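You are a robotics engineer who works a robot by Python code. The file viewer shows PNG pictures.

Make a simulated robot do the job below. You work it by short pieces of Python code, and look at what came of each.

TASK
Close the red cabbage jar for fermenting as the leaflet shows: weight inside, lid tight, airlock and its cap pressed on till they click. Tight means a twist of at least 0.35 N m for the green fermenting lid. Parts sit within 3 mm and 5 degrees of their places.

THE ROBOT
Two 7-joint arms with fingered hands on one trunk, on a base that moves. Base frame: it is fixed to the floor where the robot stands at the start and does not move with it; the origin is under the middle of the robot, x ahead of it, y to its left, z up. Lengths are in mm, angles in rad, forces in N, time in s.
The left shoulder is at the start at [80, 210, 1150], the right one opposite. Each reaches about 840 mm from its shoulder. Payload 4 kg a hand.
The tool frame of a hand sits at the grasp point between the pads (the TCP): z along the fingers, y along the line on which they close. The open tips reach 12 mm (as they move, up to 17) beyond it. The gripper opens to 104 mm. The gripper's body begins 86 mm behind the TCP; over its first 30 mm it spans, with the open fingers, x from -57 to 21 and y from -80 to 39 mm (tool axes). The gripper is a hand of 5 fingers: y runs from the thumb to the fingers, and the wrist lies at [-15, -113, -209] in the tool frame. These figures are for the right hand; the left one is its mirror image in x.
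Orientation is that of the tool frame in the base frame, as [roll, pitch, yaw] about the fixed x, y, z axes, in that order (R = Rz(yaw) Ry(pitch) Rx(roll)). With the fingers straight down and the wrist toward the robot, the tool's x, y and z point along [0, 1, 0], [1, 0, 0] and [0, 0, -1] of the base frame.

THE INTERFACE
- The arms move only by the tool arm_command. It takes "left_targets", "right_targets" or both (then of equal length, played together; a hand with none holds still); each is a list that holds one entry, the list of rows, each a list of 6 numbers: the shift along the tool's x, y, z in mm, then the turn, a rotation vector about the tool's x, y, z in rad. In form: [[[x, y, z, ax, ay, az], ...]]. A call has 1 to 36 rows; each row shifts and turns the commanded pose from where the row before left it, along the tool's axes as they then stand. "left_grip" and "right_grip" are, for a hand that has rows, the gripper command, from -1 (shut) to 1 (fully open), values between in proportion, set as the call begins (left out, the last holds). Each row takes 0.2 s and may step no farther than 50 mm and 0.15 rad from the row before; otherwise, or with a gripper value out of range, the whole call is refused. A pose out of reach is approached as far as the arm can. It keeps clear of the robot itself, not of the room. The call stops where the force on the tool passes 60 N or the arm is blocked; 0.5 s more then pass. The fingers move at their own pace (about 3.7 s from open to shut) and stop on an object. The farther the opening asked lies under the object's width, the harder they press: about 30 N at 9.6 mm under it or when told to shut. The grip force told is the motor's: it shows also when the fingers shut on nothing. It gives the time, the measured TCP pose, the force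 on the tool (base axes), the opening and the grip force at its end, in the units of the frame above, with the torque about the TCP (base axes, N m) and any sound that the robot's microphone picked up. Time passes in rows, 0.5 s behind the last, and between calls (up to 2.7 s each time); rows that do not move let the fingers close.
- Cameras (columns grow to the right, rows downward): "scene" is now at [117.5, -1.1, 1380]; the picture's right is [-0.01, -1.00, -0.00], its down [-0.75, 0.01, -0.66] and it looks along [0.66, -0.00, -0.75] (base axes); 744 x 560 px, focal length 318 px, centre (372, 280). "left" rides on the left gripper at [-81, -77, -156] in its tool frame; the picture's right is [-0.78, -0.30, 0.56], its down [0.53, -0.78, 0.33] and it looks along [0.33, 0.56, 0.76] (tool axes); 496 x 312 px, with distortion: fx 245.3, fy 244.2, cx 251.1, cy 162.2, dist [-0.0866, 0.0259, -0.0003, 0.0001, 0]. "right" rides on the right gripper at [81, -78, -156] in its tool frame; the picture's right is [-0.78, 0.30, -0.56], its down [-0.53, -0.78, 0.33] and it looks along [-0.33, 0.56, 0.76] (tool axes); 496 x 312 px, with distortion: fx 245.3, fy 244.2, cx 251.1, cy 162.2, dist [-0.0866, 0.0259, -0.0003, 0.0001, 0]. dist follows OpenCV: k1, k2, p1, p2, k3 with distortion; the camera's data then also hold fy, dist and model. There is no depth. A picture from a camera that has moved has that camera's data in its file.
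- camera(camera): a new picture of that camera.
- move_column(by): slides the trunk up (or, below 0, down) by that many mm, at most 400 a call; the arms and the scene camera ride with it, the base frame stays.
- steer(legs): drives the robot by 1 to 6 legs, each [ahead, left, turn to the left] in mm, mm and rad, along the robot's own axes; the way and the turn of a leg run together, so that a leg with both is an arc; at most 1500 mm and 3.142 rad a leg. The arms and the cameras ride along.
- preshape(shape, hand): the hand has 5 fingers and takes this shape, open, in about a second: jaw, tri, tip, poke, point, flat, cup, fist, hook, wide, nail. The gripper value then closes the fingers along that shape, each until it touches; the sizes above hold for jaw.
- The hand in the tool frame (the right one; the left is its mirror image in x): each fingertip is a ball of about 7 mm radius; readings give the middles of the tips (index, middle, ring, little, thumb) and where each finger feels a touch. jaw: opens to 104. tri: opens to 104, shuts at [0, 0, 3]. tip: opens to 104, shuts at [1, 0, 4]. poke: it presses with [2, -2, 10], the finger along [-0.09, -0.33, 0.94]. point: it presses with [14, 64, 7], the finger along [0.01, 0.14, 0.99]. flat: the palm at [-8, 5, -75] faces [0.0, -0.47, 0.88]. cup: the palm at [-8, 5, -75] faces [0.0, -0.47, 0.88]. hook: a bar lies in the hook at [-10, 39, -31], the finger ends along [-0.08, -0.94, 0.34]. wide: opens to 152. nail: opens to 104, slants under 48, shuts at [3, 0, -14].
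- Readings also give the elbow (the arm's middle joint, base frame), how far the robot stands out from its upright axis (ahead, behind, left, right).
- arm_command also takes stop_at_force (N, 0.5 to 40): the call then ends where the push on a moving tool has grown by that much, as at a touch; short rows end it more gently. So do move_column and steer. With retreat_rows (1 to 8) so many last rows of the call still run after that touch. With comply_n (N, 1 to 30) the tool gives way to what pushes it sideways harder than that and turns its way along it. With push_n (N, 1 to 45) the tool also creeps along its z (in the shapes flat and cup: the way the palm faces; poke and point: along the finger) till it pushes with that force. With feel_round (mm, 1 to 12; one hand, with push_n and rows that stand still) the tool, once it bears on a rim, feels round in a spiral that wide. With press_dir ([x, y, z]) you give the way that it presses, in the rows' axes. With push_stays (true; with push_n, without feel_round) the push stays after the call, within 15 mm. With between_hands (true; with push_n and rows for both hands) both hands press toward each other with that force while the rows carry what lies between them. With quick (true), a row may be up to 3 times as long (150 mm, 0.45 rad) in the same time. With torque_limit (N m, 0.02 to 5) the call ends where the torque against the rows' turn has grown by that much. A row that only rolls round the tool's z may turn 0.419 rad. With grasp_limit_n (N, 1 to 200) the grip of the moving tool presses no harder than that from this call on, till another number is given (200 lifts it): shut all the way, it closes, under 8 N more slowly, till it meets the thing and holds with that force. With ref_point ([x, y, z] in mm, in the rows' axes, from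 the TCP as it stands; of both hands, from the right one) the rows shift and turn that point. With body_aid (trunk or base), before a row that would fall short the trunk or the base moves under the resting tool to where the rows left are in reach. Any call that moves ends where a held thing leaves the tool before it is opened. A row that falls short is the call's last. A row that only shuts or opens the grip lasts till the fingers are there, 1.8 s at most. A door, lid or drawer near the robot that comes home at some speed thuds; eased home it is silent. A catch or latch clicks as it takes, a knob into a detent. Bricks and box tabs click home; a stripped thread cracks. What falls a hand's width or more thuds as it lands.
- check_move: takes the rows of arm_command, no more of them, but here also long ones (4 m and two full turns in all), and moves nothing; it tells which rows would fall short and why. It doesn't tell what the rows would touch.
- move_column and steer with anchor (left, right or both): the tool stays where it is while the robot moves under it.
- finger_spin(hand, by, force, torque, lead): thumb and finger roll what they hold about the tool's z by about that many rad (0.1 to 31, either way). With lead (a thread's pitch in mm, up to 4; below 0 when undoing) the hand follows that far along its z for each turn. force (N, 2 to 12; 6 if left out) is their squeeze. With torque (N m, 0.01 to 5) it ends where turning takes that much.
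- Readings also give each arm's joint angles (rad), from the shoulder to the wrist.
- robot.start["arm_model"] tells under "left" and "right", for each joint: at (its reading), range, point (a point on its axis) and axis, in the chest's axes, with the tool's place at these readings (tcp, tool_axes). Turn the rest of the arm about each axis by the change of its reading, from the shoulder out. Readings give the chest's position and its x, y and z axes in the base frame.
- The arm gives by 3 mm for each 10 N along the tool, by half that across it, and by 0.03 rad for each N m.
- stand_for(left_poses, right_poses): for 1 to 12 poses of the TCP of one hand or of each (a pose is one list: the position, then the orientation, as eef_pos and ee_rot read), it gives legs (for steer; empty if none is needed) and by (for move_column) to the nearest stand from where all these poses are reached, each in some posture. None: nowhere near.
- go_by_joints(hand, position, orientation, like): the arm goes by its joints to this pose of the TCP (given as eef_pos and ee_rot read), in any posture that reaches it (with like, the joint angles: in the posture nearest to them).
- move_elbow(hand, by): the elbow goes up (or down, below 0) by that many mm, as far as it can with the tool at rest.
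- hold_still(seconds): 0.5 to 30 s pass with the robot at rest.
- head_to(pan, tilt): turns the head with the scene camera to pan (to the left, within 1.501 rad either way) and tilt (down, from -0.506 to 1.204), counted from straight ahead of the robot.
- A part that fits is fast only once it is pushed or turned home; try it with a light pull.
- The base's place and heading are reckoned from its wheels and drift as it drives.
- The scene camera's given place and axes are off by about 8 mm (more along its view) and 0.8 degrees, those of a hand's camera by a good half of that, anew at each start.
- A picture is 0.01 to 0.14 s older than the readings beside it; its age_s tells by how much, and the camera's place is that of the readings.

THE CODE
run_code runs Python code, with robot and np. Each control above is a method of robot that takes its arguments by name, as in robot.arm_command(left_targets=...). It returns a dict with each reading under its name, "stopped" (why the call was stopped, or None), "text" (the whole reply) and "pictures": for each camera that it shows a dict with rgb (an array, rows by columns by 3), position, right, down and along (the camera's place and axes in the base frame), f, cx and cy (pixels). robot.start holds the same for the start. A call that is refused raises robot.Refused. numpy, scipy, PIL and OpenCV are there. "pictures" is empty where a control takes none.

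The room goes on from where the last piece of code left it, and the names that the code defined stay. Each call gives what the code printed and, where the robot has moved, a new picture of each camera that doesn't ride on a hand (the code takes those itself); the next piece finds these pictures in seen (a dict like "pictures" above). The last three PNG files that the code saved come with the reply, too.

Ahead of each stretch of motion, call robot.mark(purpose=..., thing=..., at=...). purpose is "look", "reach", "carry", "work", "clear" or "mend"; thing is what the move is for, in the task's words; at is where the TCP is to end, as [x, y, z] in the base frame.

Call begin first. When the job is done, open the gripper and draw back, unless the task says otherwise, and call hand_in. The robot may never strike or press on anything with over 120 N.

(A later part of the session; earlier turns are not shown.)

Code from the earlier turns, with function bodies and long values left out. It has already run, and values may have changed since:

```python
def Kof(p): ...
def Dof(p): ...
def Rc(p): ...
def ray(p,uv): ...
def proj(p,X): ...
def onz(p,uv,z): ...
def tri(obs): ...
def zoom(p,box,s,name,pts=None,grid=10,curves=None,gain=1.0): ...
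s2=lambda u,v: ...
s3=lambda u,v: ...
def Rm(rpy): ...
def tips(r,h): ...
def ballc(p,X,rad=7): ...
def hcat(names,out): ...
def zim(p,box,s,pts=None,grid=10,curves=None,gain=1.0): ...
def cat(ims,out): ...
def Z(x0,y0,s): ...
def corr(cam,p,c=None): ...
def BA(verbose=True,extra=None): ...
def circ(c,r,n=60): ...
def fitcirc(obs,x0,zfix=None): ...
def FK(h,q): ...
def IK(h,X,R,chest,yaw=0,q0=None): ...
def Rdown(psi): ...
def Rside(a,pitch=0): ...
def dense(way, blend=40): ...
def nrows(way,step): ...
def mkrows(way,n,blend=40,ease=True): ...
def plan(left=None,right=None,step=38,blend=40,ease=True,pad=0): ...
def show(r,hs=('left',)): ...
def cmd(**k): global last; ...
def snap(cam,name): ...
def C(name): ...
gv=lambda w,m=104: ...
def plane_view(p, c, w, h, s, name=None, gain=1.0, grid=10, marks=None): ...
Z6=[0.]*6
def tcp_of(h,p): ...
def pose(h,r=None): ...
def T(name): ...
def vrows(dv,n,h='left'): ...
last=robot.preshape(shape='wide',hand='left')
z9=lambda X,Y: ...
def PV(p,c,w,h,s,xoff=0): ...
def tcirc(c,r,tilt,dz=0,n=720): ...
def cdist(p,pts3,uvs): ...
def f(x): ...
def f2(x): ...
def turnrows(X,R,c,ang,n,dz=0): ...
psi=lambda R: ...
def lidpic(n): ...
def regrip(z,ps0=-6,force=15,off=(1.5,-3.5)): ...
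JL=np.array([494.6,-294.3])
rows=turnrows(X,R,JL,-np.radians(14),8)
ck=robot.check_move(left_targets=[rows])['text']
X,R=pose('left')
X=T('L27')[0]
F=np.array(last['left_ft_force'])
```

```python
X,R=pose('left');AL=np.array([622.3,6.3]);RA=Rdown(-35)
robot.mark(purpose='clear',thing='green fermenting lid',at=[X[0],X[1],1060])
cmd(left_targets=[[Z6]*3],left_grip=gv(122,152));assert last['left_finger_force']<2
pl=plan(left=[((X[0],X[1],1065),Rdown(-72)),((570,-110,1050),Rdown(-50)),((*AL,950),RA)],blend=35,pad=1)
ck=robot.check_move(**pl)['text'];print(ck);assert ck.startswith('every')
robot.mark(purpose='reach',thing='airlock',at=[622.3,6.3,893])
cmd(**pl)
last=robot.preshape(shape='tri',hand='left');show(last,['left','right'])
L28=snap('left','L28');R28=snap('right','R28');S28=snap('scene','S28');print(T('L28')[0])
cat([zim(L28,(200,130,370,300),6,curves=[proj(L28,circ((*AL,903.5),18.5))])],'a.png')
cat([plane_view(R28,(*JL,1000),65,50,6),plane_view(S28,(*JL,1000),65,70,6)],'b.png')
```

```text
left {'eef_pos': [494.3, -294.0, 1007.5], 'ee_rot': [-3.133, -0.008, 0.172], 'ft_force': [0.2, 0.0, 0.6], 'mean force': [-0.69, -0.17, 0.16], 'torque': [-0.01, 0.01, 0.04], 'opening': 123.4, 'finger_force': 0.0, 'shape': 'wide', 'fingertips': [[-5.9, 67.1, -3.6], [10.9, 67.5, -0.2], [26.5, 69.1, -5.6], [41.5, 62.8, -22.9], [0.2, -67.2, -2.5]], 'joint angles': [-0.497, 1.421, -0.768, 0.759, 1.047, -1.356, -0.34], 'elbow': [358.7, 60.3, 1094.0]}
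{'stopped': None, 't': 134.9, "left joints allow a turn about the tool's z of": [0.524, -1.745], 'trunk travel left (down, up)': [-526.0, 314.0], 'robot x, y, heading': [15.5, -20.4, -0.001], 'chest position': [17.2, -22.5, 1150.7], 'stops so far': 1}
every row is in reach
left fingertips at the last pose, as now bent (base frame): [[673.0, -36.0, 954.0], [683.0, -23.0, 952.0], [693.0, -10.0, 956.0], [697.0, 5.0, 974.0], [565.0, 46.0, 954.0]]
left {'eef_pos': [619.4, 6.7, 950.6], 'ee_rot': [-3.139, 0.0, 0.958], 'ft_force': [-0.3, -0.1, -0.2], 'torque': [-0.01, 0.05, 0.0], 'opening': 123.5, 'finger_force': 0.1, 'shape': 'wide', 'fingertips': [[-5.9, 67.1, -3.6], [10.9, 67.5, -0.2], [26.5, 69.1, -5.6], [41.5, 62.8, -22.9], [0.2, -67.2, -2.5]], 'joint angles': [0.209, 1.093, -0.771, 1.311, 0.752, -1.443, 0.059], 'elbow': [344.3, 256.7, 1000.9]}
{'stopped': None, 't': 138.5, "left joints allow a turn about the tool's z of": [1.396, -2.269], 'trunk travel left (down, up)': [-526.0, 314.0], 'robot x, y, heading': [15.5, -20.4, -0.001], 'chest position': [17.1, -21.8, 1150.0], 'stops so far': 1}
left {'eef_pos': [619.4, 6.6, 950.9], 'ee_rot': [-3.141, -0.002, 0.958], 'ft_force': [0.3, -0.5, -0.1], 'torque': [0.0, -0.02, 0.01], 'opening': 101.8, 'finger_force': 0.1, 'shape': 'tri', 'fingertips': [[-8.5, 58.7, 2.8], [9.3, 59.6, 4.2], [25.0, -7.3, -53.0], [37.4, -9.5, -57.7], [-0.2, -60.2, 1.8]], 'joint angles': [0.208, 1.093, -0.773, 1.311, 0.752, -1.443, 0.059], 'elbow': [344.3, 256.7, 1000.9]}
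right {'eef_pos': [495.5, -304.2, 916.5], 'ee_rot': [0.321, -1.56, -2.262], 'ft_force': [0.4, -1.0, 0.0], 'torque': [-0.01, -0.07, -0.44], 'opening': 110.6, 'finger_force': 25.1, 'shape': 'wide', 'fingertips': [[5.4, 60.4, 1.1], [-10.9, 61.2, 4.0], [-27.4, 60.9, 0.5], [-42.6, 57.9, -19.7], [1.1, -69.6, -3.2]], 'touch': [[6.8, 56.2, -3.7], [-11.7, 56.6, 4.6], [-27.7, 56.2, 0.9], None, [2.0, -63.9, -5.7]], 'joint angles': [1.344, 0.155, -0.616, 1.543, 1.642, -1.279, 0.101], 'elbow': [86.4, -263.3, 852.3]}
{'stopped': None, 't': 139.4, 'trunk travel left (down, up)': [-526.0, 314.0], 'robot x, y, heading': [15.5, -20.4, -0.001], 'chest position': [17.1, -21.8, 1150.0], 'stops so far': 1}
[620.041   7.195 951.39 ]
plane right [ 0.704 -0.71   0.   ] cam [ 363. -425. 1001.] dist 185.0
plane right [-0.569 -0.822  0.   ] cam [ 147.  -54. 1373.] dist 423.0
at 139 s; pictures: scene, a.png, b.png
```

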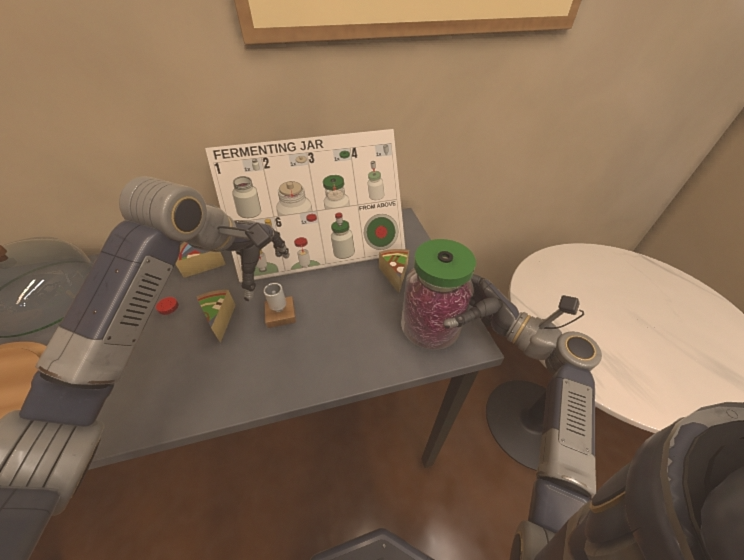

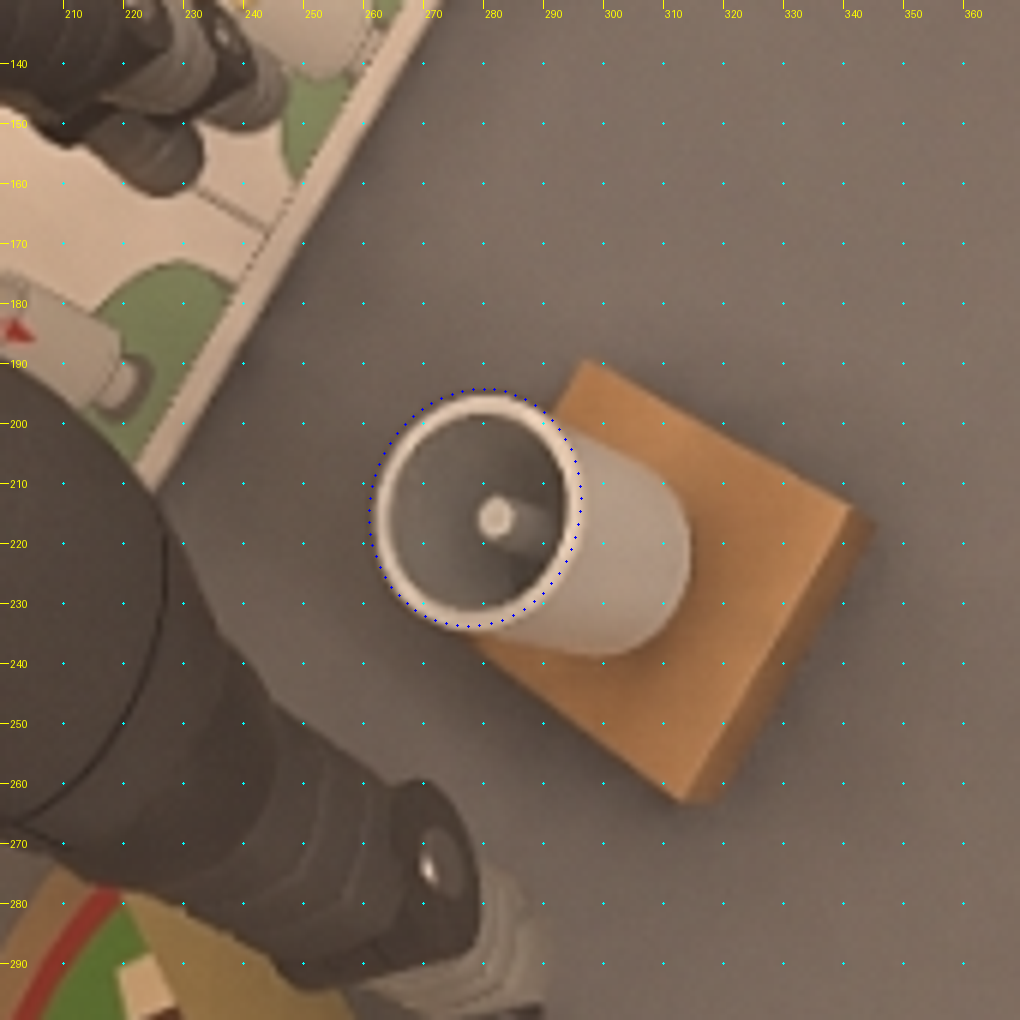

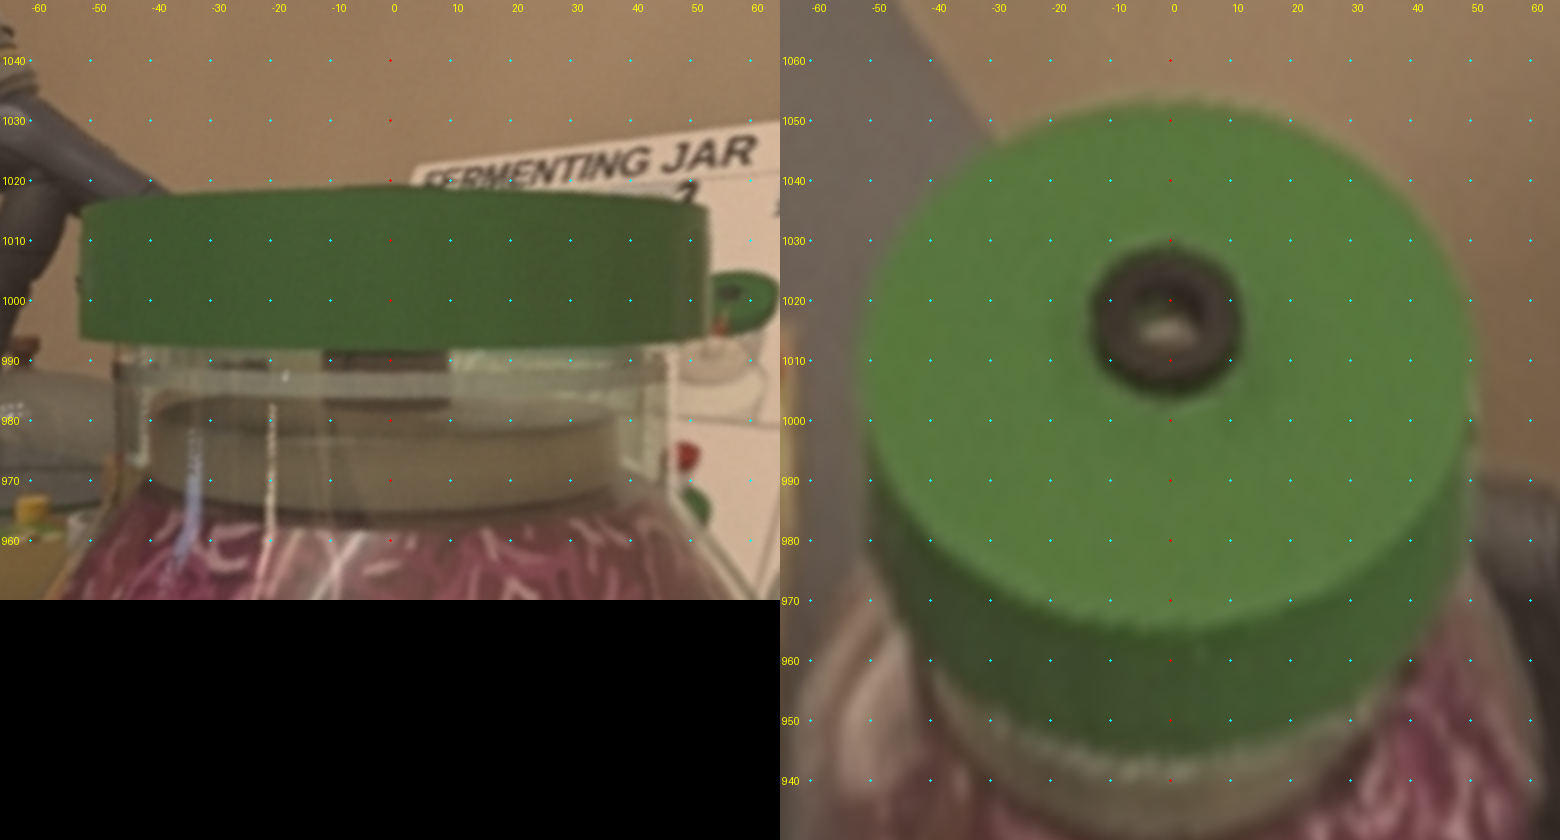

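```python
AL=np.array([621.9,6.7])
cmd(**plan(left=[((*AL,925),RA),((*AL,891),RA)],step=10,pad=1),left_grip=gv(54))
L29=snap('left','L29');print(T('L29')[0])
cat([zim(L29,(180,130,340,290),6,curves=[proj(L29,circ((*AL,903.5),18.5)),proj(L29,circ((*AL,858),18.5))])],'a.png')
```

```text
left {'eef_pos': [622.0, 6.7, 890.8], 'ee_rot': [-3.141, -0.002, 0.967], 'ft_force': [0.0, 0.0, 0.2], 'torque': [-0.01, -0.03, 0.01], 'opening': 53.8, 'finger_force': 0.0, 'shape': 'tri', 'fingertips': [[-9.5, 33.9, 3.9], [9.2, 33.9, 4.3], [25.0, -7.4, -56.2], [35.9, -7.8, -61.5], [0.0, -35.4, 3.5]], 'joint angles': [0.229, 0.983, -0.829, 1.288, 0.698, -1.319, 0.04], 'elbow': [325.7, 258.6, 976.0]}
{'stopped': None, 't': 141.7, "left joints allow a turn about the tool's z of": [1.396, -2.094], 'trunk travel left (down, up)': [-526.0, 314.0], 'robot x, y, heading': [15.5, -20.4, -0.001], 'chest position': [17.5, -22.9, 1150.1], 'stops so far': 1}
[622.628   7.253 890.05 ]
at 142 s; pictures: scene, a.png
```

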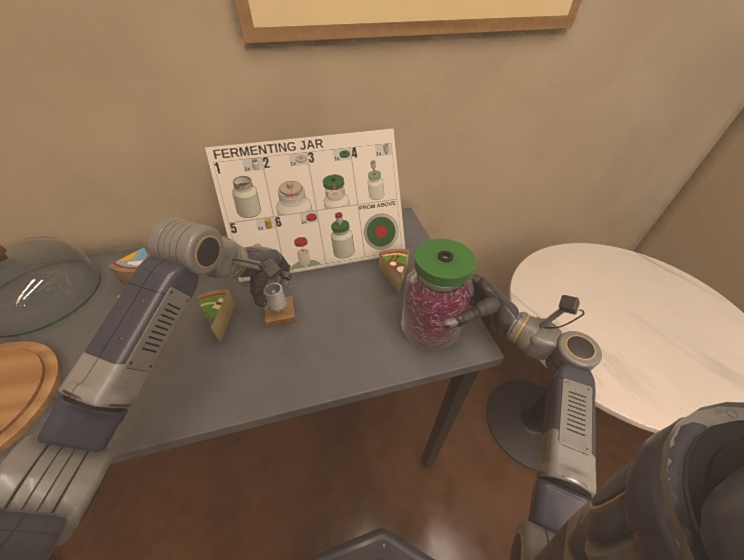

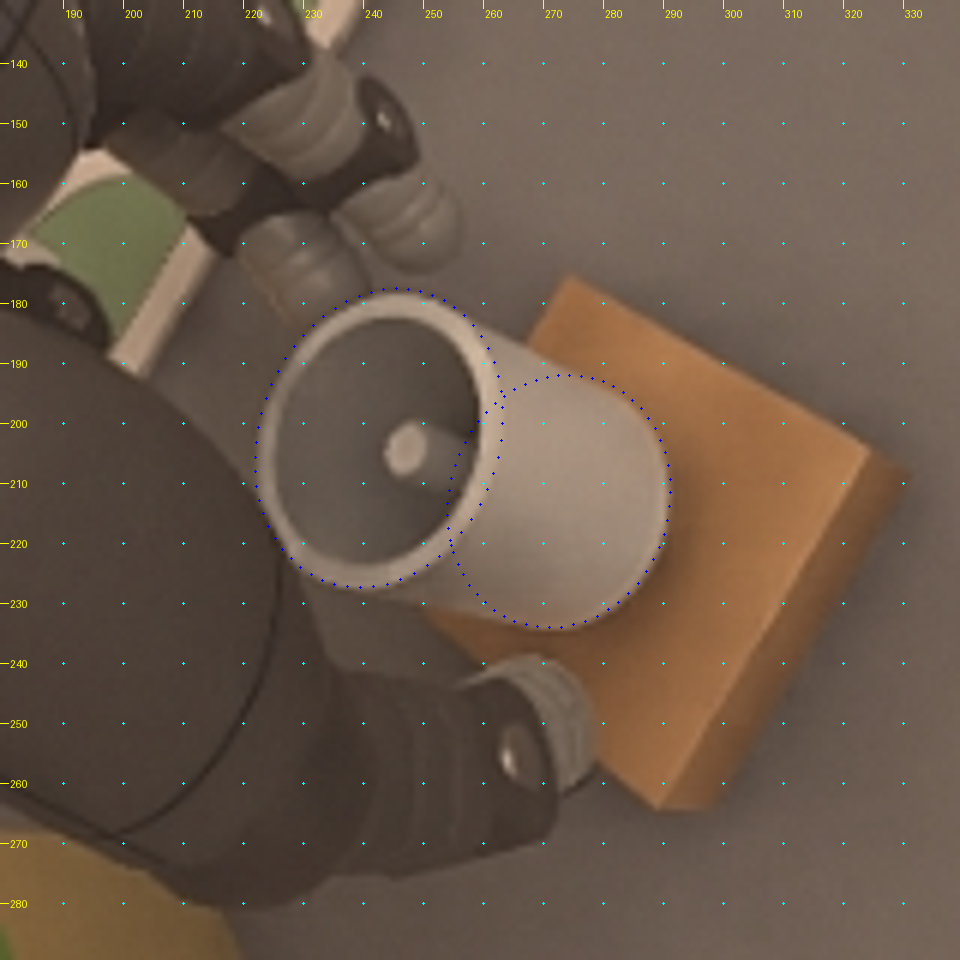

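```python
cmd(left_targets=[[Z6]*8],left_grip=-1,grasp_limit_n=7)
L30=snap('left','L30');print(T('L30')[0])
assert last['left_finger_force']>4 and last['left_opening']>26
robot.mark(purpose='carry',thing='airlock',at=[495,-294,1072])
X,R=pose('left')
cmd(**plan(left=[(X+[0,0,36],R)],step=8,pad=1))
L31=snap('left','L31');S31=snap('scene','S31');print(T('L31')[0])
cat([zim(L30,(180,130,340,290),4,curves=[proj(L30,circ((*AL,903.5),18.5)),proj(L30,circ((*AL,858),18.5))]),zim(L31,(180,130,340,290),4,curves=[proj(L31,circ((*AL,939.5),18.5)),proj(L31,circ((*AL,894),18.5))]),plane_view(S31,(*AL,880),45,75,5)],'a.png')
```

```text
left {'eef_pos': [621.9, 6.5, 891.1], 'ee_rot': [-3.141, -0.001, 0.967], 'ft_force': [0.7, 0.4, 0.1], 'mean force': [-0.03, -0.02, 0.24], 'torque': [-0.05, 0.05, 0.0], 'opening': 27.8, 'finger_force': 5.1, 'shape': 'tri', 'fingertips': [[-8.5, 20.2, 3.9], [8.2, 20.0, 4.6], [25.2, -4.8, -64.2], [37.0, -6.1, -68.4], [0.5, -24.8, 3.2]], 'touch': [[-8.0, 14.8, 4.5], [6.7, 15.6, 4.0], None, None, [-0.6, -18.8, 2.6]], 'joint angles': [0.229, 0.983, -0.829, 1.288, 0.7, -1.319, 0.04], 'elbow': [325.7, 258.6, 976.0]}
{'stopped': None, 't': 144.5, "left joints allow a turn about the tool's z of": [1.396, -2.094], 'trunk travel left (down, up)': [-526.0, 314.0], 'robot x, y, heading': [15.5, -20.4, -0.001], 'chest position': [17.5, -22.9, 1150.1], 'stops so far': 1}
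[622.59    7.187 890.314]
left {'eef_pos': [623.6, 6.7, 925.9], 'ee_rot': [-3.141, -0.001, 0.967], 'ft_force': [0.8, -0.8, -0.7], 'torque': [0.0, 0.03, -0.01], 'opening': 27.8, 'finger_force': 4.9, 'shape': 'tri', 'fingertips': [[-8.5, 20.2, 3.9], [8.2, 20.0, 4.6], [25.2, -4.8, -64.2], [37.0, -6.1, -68.4], [0.5, -24.8, 3.2]], 'touch': [[-7.9, 14.9, 4.0], [7.3, 14.3, 4.1], None, None, [-1.0, -18.9, 3.0]], 'joint angles': [0.213, 1.051, -0.796, 1.297, 0.728, -1.393, 0.056], 'elbow': [339.7, 257.5, 987.6]}
{'stopped': None, 't': 146.3, "left joints allow a turn about the tool's z of": [1.396, -2.094], 'trunk travel left (down, up)': [-526.0, 314.0], 'robot x, y, heading': [15.5, -20.4, -0.001], 'chest position': [17.6, -22.9, 1150.1], 'stops so far': 1}
[623.646   6.643 927.375]
plane right [ 0.126 -0.992  0.   ] cam [ 147.  -54. 1372.] dist 479.0
at 146 s; pictures: scene, a.png
```

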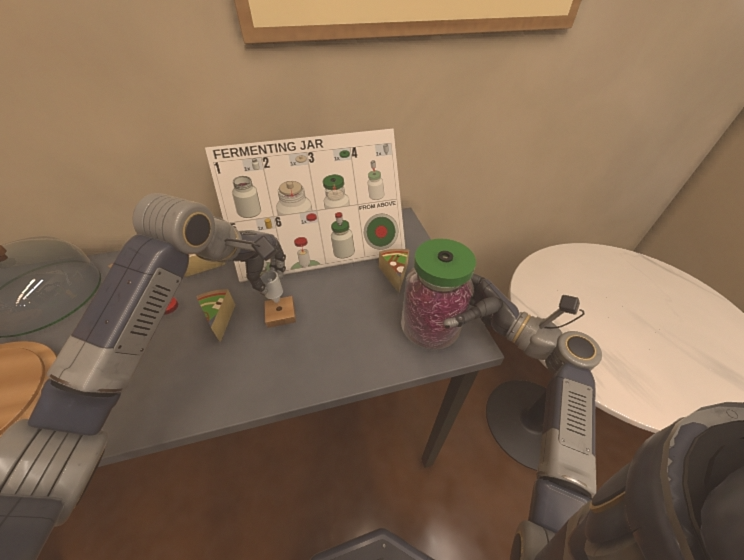

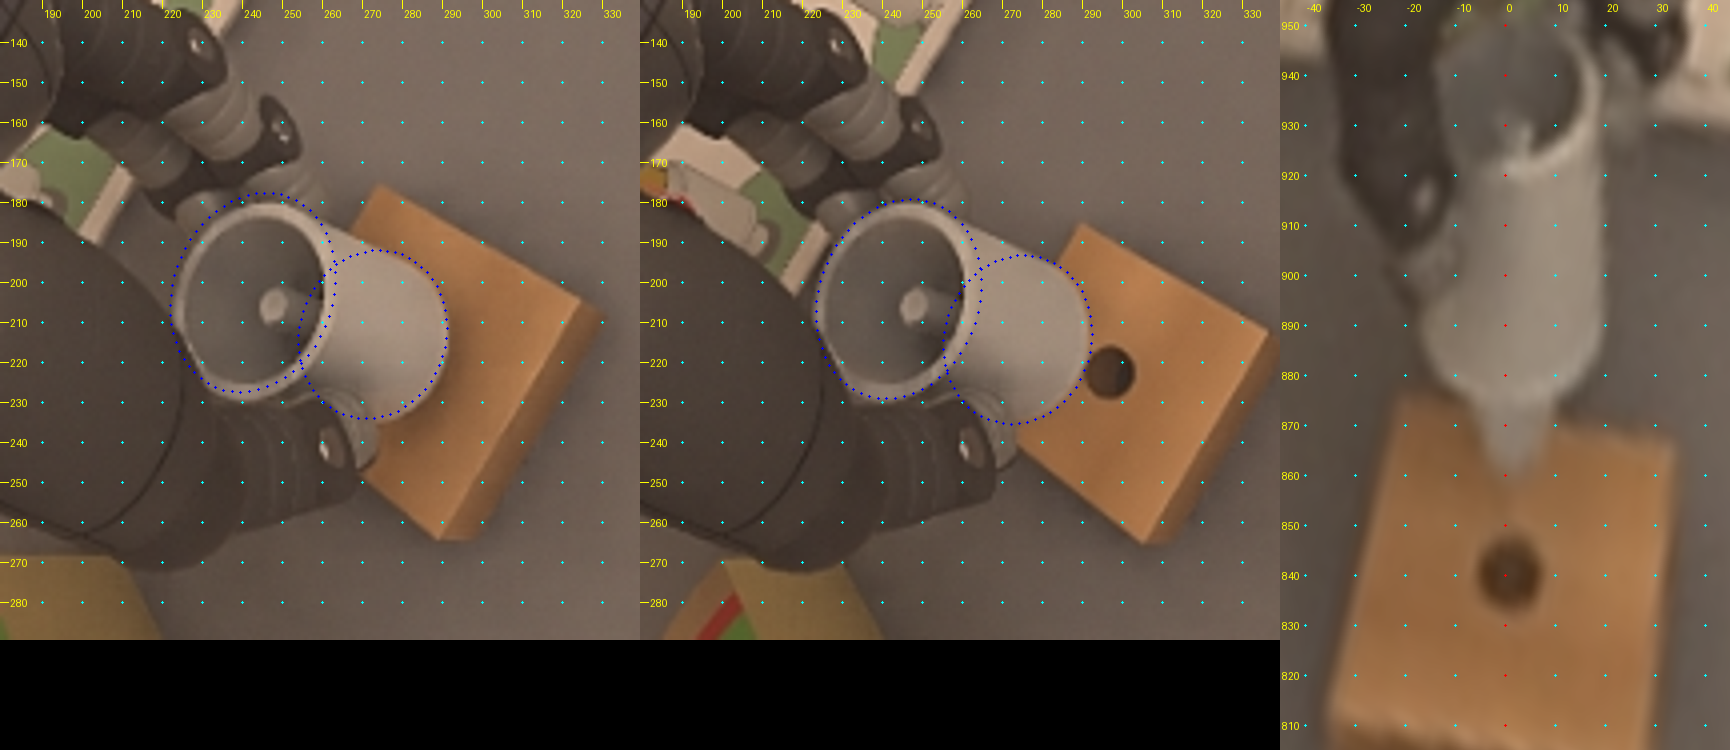

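```python
JL=np.array([494.8,-294.6]);RJ=Rdown(-55);Xj=np.r_[JL,1092]-RJ@[-0.3,-1.3,0];X,R=pose('left')
pl=plan(left=[(X+[-5,-10,70],Rdown(-38)),((520,-200,1112),Rdown(-50)),(Xj+[0,0,20],RJ),(Xj,RJ)],blend=50,pad=2,step=34)
ck=robot.check_move(**pl)['text'];print(ck);assert ck.startswith('every')
cmd(**pl)
L32=snap('left','L32');R32=snap('right','R32');S32=snap('scene','S32');print(T('L32')[0])
cat([zim(L32,(200,160,340,280),5,curves=[proj(L32,circ((*JL,1017),13.3))]),plane_view(R32,(*JL,1055),35,55,8,gain=1.2),plane_view(S32,(*JL,1055),35,55,8,gain=1.4)],'a.png')
```

```text
every row is in reach
left fingertips at the last pose, as now bent (base frame): [[499.0, -317.0, 1087.0], [513.0, -307.0, 1087.0], [512.0, -277.0, 1155.0], [521.0, -269.0, 1160.0], [480.0, -275.0, 1088.0]]
left {'eef_pos': [495.5, -296.8, 1092.1], 'ee_rot': [-3.141, -0.003, 0.607], 'ft_force': [-0.4, 0.0, 0.3], 'mean force': [0.25, -0.19, 0.04], 'torque': [-0.02, 0.01, -0.04], 'opening': 29.1, 'finger_force': 4.9, 'shape': 'tri', 'fingertips': [[-8.5, 20.2, 3.9], [8.2, 20.0, 4.6], [25.2, -4.8, -64.2], [37.0, -6.1, -68.4], [0.5, -24.8, 3.2]], 'touch': [[-8.4, 15.1, 4.0], [7.0, 14.9, 3.2], None, None, [-1.6, -19.5, 2.9]], 'joint angles': [-0.538, 1.581, -0.808, 0.805, 0.857, -1.468, 0.192], 'elbow': [359.2, 49.1, 1140.2]}
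{'stopped': None, 't': 150.3, "left joints allow a turn about the tool's z of": [0.698, -1.047], 'trunk travel left (down, up)': [-526.0, 314.0], 'robot x, y, heading': [15.5, -20.4, -0.001], 'chest position': [16.7, -23.0, 1150.8], 'stops so far': 1}
[ 494.808 -295.45  1090.561]
plane right [ 0.704 -0.711  0.   ] cam [ 363. -425. 1001.] dist 185.0
plane right [-0.567 -0.824  0.   ] cam [ 147.  -55. 1374.] dist 423.0
at 150 s; pictures: scene, a.png
```

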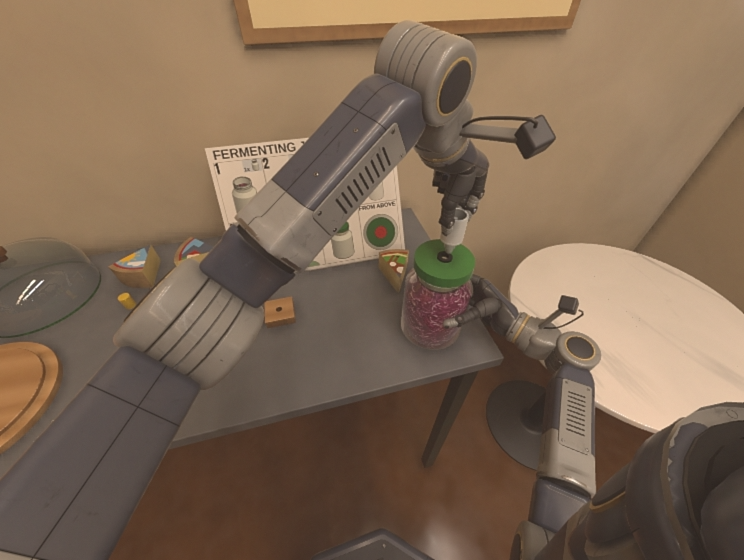

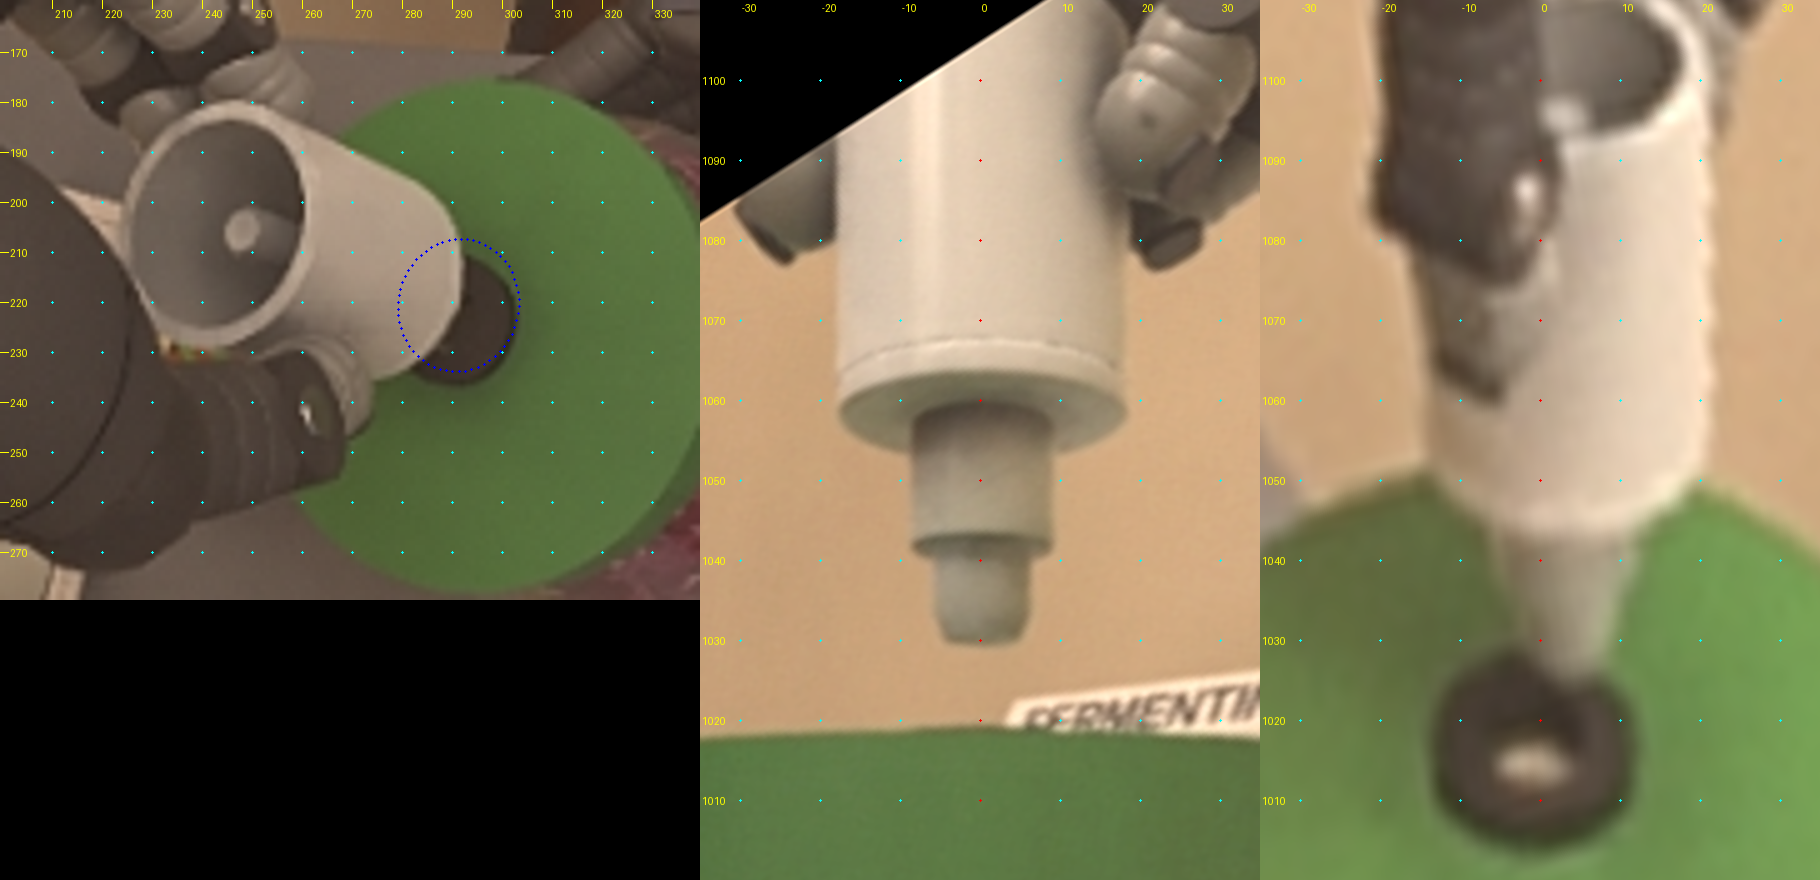

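```python
from scipy.ndimage import map_coordinates, gaussian_filter1d
def profile(p,c,z0,z1,w=70):
    c=np.array([c[0],c[1],0.]);dv=c-p['position'];dv[2]=0;dv/=np.linalg.norm(dv);rt=np.array([dv[1],-dv[0],0])
    xs=np.arange(-w,w,.1);acc=0;zs=np.linspace(z0,z1,15)
    for z in zs:
        uv=proj(p,c+xs[:,None]*rt+[0,0,z]);acc=acc+np.stack([map_coordinates(p['rgb'][...,k].astype(float),[uv[:,1],uv[:,0]],order=3) for k in range(3)],1)
    return xs,acc/len(zs),rt
def edges(p,c,z0,z1,guess,win=2.5):
    xs,pr_,rt=profile(p,c,z0,z1);gr=np.linalg.norm(gaussian_filter1d(pr_,3,axis=0,order=1),axis=1);o=[]
    for g_ in guess:
        m=np.abs(xs-g_)<win;o.append(xs[m][gr[m].argmax()])
    return round(float(np.mean(o)),2),np.round(o,1)
print('R lid',edges(R32,JL,1006,1013,[-52,53]),'stem',edges(R32,JL,1035,1039,[-6,6]),'mid',edges(R32,JL,1045,1052,[-9,9]),'body',edges(R32,JL,1064,1074,[-18,18]))
print('S grom',edges(S32,JL,1014,1018,[-14,12]),'lid',edges(S32,JL,1005,1010,[-52,51]),'stem',edges(S32,JL,1033,1036,[-3,9]),'mid',edges(S32,JL,1040,1043,[-6,12]),'body',edges(S32,JL,1054,1060,[-15,21]))
z10=Z(200,160,5)
print('L lid',fitcirc([(L32,[z10(*v) for v in [(335,138),(410,90),(490,77),(580,100),(660,170),(690,450),(620,545),(480,592),(380,565),(305,497)]])],[*JL,1014,52],1014))
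top=[z10(*v) for v in [(236,101),(295,128),(320,200),(300,290),(250,336),(205,346),(150,318),(120,240),(140,160),(185,116)]]
print('L top',fitcirc([(L32,top)],[*JL,1104,18],1103.8),'bottom',fitcirc([(L32,[z10(*v) for v in [(420,185),(452,220),(462,270),(448,330),(400,374)]])],[*JL,1058,18],1058.3))
```

```text
R lid (0.45, array([-52. ,  52.9])) stem (0.3, array([-5.7,  6.3])) mid (0.25, array([-8.6,  9.1])) body (0.1, array([-17.9,  18.1]))
S grom (-0.8, array([-13.7,  12.1])) lid (-1.0, array([-51.8,  49.8])) stem (3.55, array([-2.7,  9.8])) mid (2.85, array([-6.3, 12. ])) body (3.3, array([-14.5,  21.1]))
L lid (array([ 495.227, -292.088, 1014.   ,   51.424]), np.float64(1.0782347276082547))
L top (array([ 492.863, -294.702, 1103.8  ,   18.084]), np.float64(0.4794726494967101)) bottom (array([ 492.8  , -294.107, 1058.3  ,   18.338]), np.float64(0.1871799721993206))
at 150 s; pictures: none, as the robot has not moved
```

```python
cmd(left_targets=[vrows([2.8,2.5,-10],3)+[Z6]])
L33=snap('left','L33');R33=snap('right','R33');S33=snap('scene','S33');print(T('L33')[0])
print('R lid',edges(R33,JL,1006,1013,[-52,53]),'stem',edges(R33,JL,1025,1029,[-6,6]),'mid',edges(R33,JL,1035,1042,[-9,9]),'body',edges(R33,JL,1054,1064,[-18,18]))
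print('S grom',edges(S33,JL,1014,1018,[-14,12]),'mid',edges(S33,JL,1030,1033,[-10,8]),'body',edges(S33,JL,1044,1050,[-19,17]))
cat([zim(L33,(200,160,340,280),5),plane_view(R33,(*JL,1045),35,45,8,gain=1.2),plane_view(S33,(*JL,1045),35,45,8,gain=1.4)],'a.png')
```

```text
left {'eef_pos': [497.7, -293.7, 1080.6], 'ee_rot': [-3.139, 0.001, 0.609], 'ft_force': [0.2, 0.1, -0.4], 'torque': [-0.03, 0.0, 0.03], 'opening': 29.1, 'finger_force': 4.8, 'shape': 'tri', 'fingertips': [[-8.5, 20.2, 3.9], [8.2, 20.0, 4.6], [25.2, -4.8, -64.2], [37.0, -6.1, -68.4], [0.5, -24.8, 3.2]], 'touch': [[-7.9, 14.3, 4.6], [6.6, 15.4, 4.4], None, None, [-1.5, -18.7, 2.3]], 'joint angles': [-0.524, 1.555, -0.81, 0.826, 0.852, -1.457, 0.19], 'elbow': [361.3, 53.8, 1130.4]}
{'stopped': None, 't': 151.3, "left joints allow a turn about the tool's z of": [0.873, -1.047], 'trunk travel left (down, up)': [-526.0, 314.0], 'robot x, y, heading': [15.5, -20.4, -0.001], 'chest position': [16.8, -22.9, 1150.8], 'stops so far': 1}
[ 498.748 -293.978 1079.863]
R lid (0.5, array([-51.9,  52.9])) stem (0.45, array([-5.4,  6.3])) mid (0.5, array([-8.2,  9.2])) body (0.35, array([-17.3,  18. ]))
S grom (-0.85, array([-13.9,  12.2])) mid (-0.6, array([-9.8,  8.6])) body (-0.85, array([-18.8,  17.1]))
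plane right [ 0.704 -0.711  0.   ] cam [ 363. -425. 1001.] dist 185.0
plane right [-0.568 -0.823  0.   ] cam [ 147.  -55. 1374.] dist 423.0
at 151 s; pictures: scene, a.png
```

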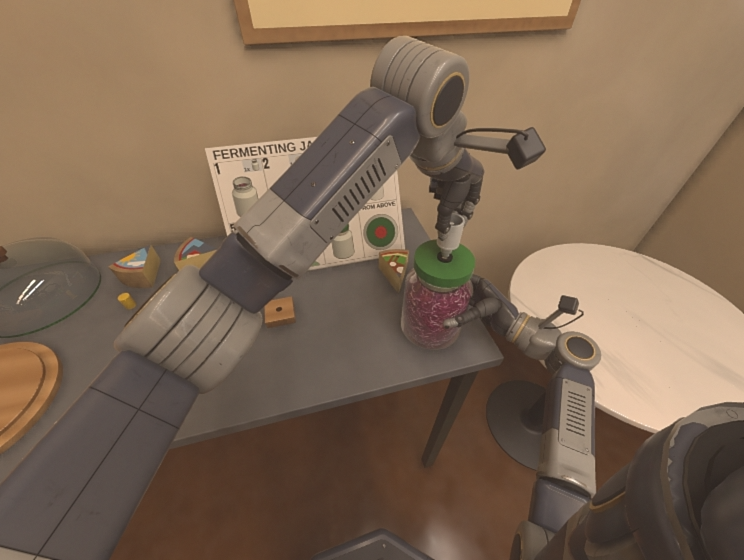

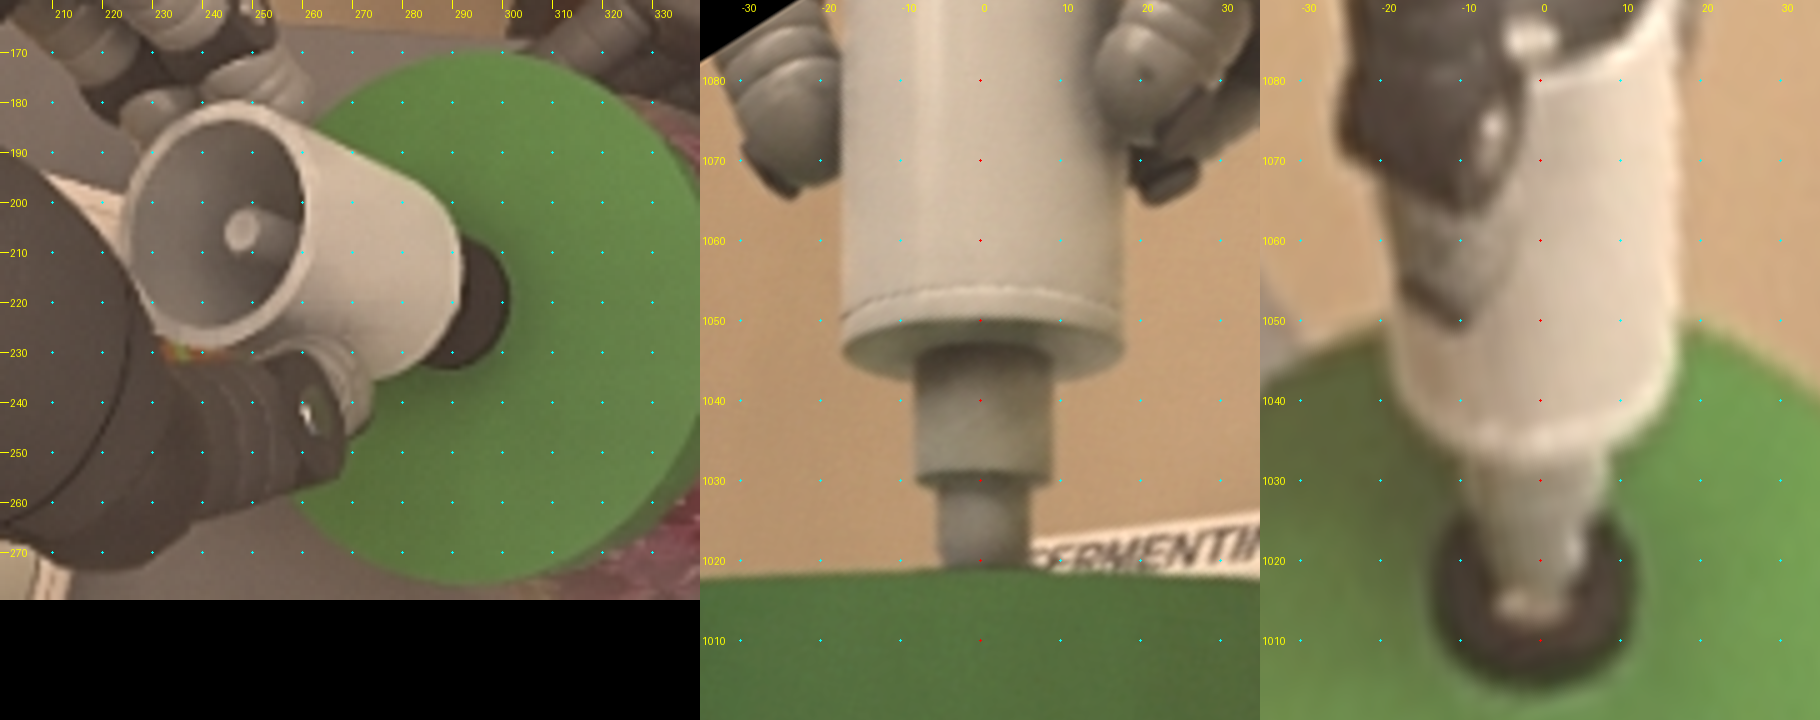

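```python
robot.mark(purpose='work',thing='airlock',at=[498,-294,1067])
cmd(left_targets=[vrows([0,0,-16],8)+[Z6]*2],stop_at_force=4)
def alpic(n):
    L_=snap('left','L%d'%n);R_=snap('right','R%d'%n);S_=snap('scene','S%d'%n);print(T('L%d'%n)[0])
    cat([zim(L_,(200,160,340,280),5),plane_view(R_,(*JL,1055),35,55,8,gain=1.2),plane_view(S_,(*JL,1055),35,55,8,gain=1.4)],'a.png');return L_,R_,S_
alpic(34);
```

```text
left {'eef_pos': [496.8, -293.5, 1068.6], 'ee_rot': [-3.138, 0.0, 0.607], 'ft_force': [0.3, -0.4, 1.0], 'torque': [0.05, 0.04, 0.0], 'opening': 28.9, 'finger_force': 6.4, 'shape': 'tri', 'fingertips': [[-9.0, 20.6, 3.9], [9.5, 19.9, 3.6], [24.9, -3.8, -64.8], [36.6, -6.4, -69.1], [0.4, -23.8, 2.2]], 'touch': [[-7.8, 14.5, 4.4], [6.6, 15.1, 3.6], None, None, [-1.6, -18.2, 3.7]], 'joint angles': [-0.517, 1.525, -0.812, 0.846, 0.841, -1.445, 0.195], 'elbow': [359.0, 54.7, 1120.1]}
{'stopped': "stopped in row 9 (left hand): the force on the tool changed by as much as was asked; the commanded pose now lies on the row's line, as far along as the tool got", 't': 153.5, "left joints allow a turn about the tool's z of": [0.873, -1.222], 'trunk travel left (down, up)': [-526.0, 314.0], 'robot x, y, heading': [15.5, -20.4, -0.001], 'chest position': [16.5, -23.0, 1150.8], 'heard': 'snap', 'stops so far': 1, 'stopped in row 9 (left hand)': "the force on the tool changed by as much as was asked; the commanded pose now lies on the row's line, as far along as the tool got"}
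[ 496.663 -294.831 1068.16 ]
plane right [ 0.702 -0.712  0.   ] cam [ 363. -424. 1001.] dist 185.0
plane right [-0.567 -0.824  0.   ] cam [ 146.  -55. 1374.] dist 423.0
at 154 s; pictures: scene, a.png
```

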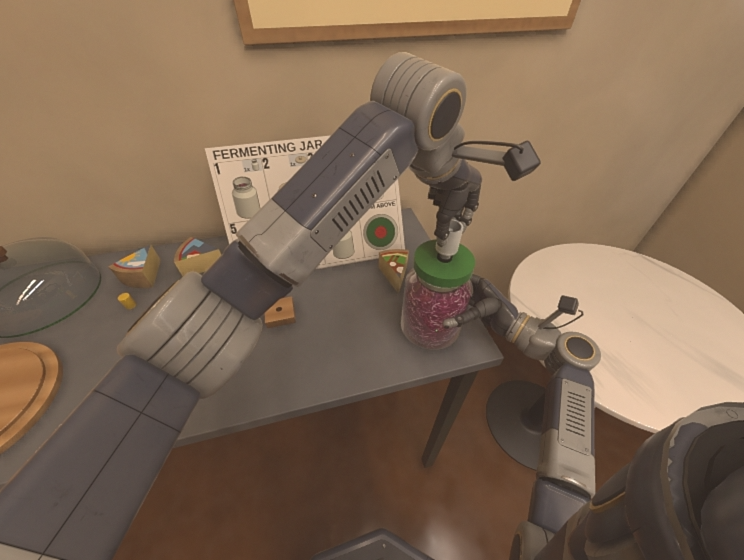

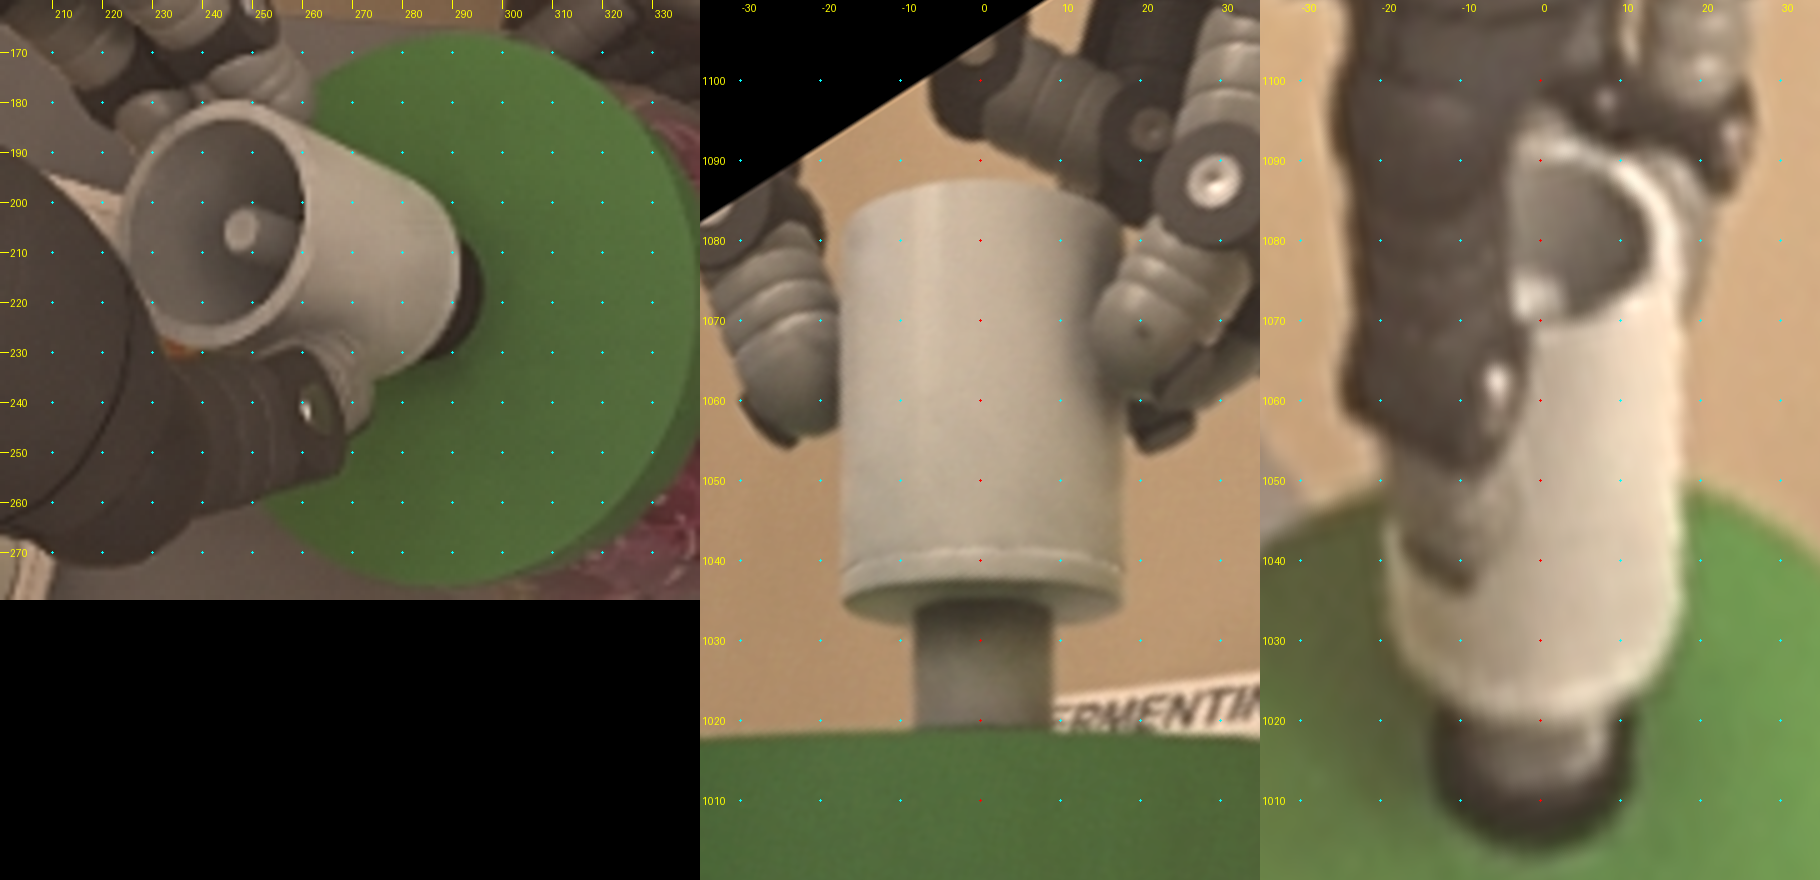

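```python
cmd(left_targets=[vrows([0,0,2.4],4)+[Z6]*3],stop_at_force=3.5)
alpic(35);
```

```text
left {'eef_pos': [496.4, -293.7, 1068.0], 'ee_rot': [-3.14, 0.0, 0.607], 'ft_force': [1.6, -0.3, -1.9], 'torque': [0.0, -0.03, -0.02], 'opening': 27.6, 'finger_force': 6.9, 'shape': 'tri', 'fingertips': [[-9.0, 20.6, 3.9], [9.5, 19.9, 3.6], [24.9, -3.8, -64.8], [36.6, -6.4, -69.1], [-0.2, -24.5, 2.8]], 'touch': [[-7.4, 16.3, 4.2], [6.9, 14.8, 4.5], None, None, [-1.6, -18.6, 2.9]], 'joint angles': [-0.515, 1.525, -0.81, 0.852, 0.84, -1.449, 0.199], 'elbow': [359.0, 54.7, 1120.1]}
{'stopped': "stopped in row 5 (left hand): the force on the tool changed by as much as was asked; the commanded pose now lies on the row's line, as far along as the tool got", 't': 155.1, "left joints allow a turn about the tool's z of": [0.873, -1.222], 'trunk travel left (down, up)': [-526.0, 314.0], 'robot x, y, heading': [15.5, -20.4, -0.001], 'chest position': [16.7, -23.2, 1150.9], 'stops so far': 1, 'stopped in row 5 (left hand)': "the force on the tool changed by as much as was asked; the commanded pose now lies on the row's line, as far along as the tool got"}
[ 496.678 -294.447 1069.439]
plane right [ 0.704 -0.71   0.   ] cam [ 363. -425. 1000.] dist 186.0
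plane right [-0.567 -0.824  0.   ] cam [ 147.  -55. 1374.] dist 423.0
at 155 s; pictures: scene, a.png
```

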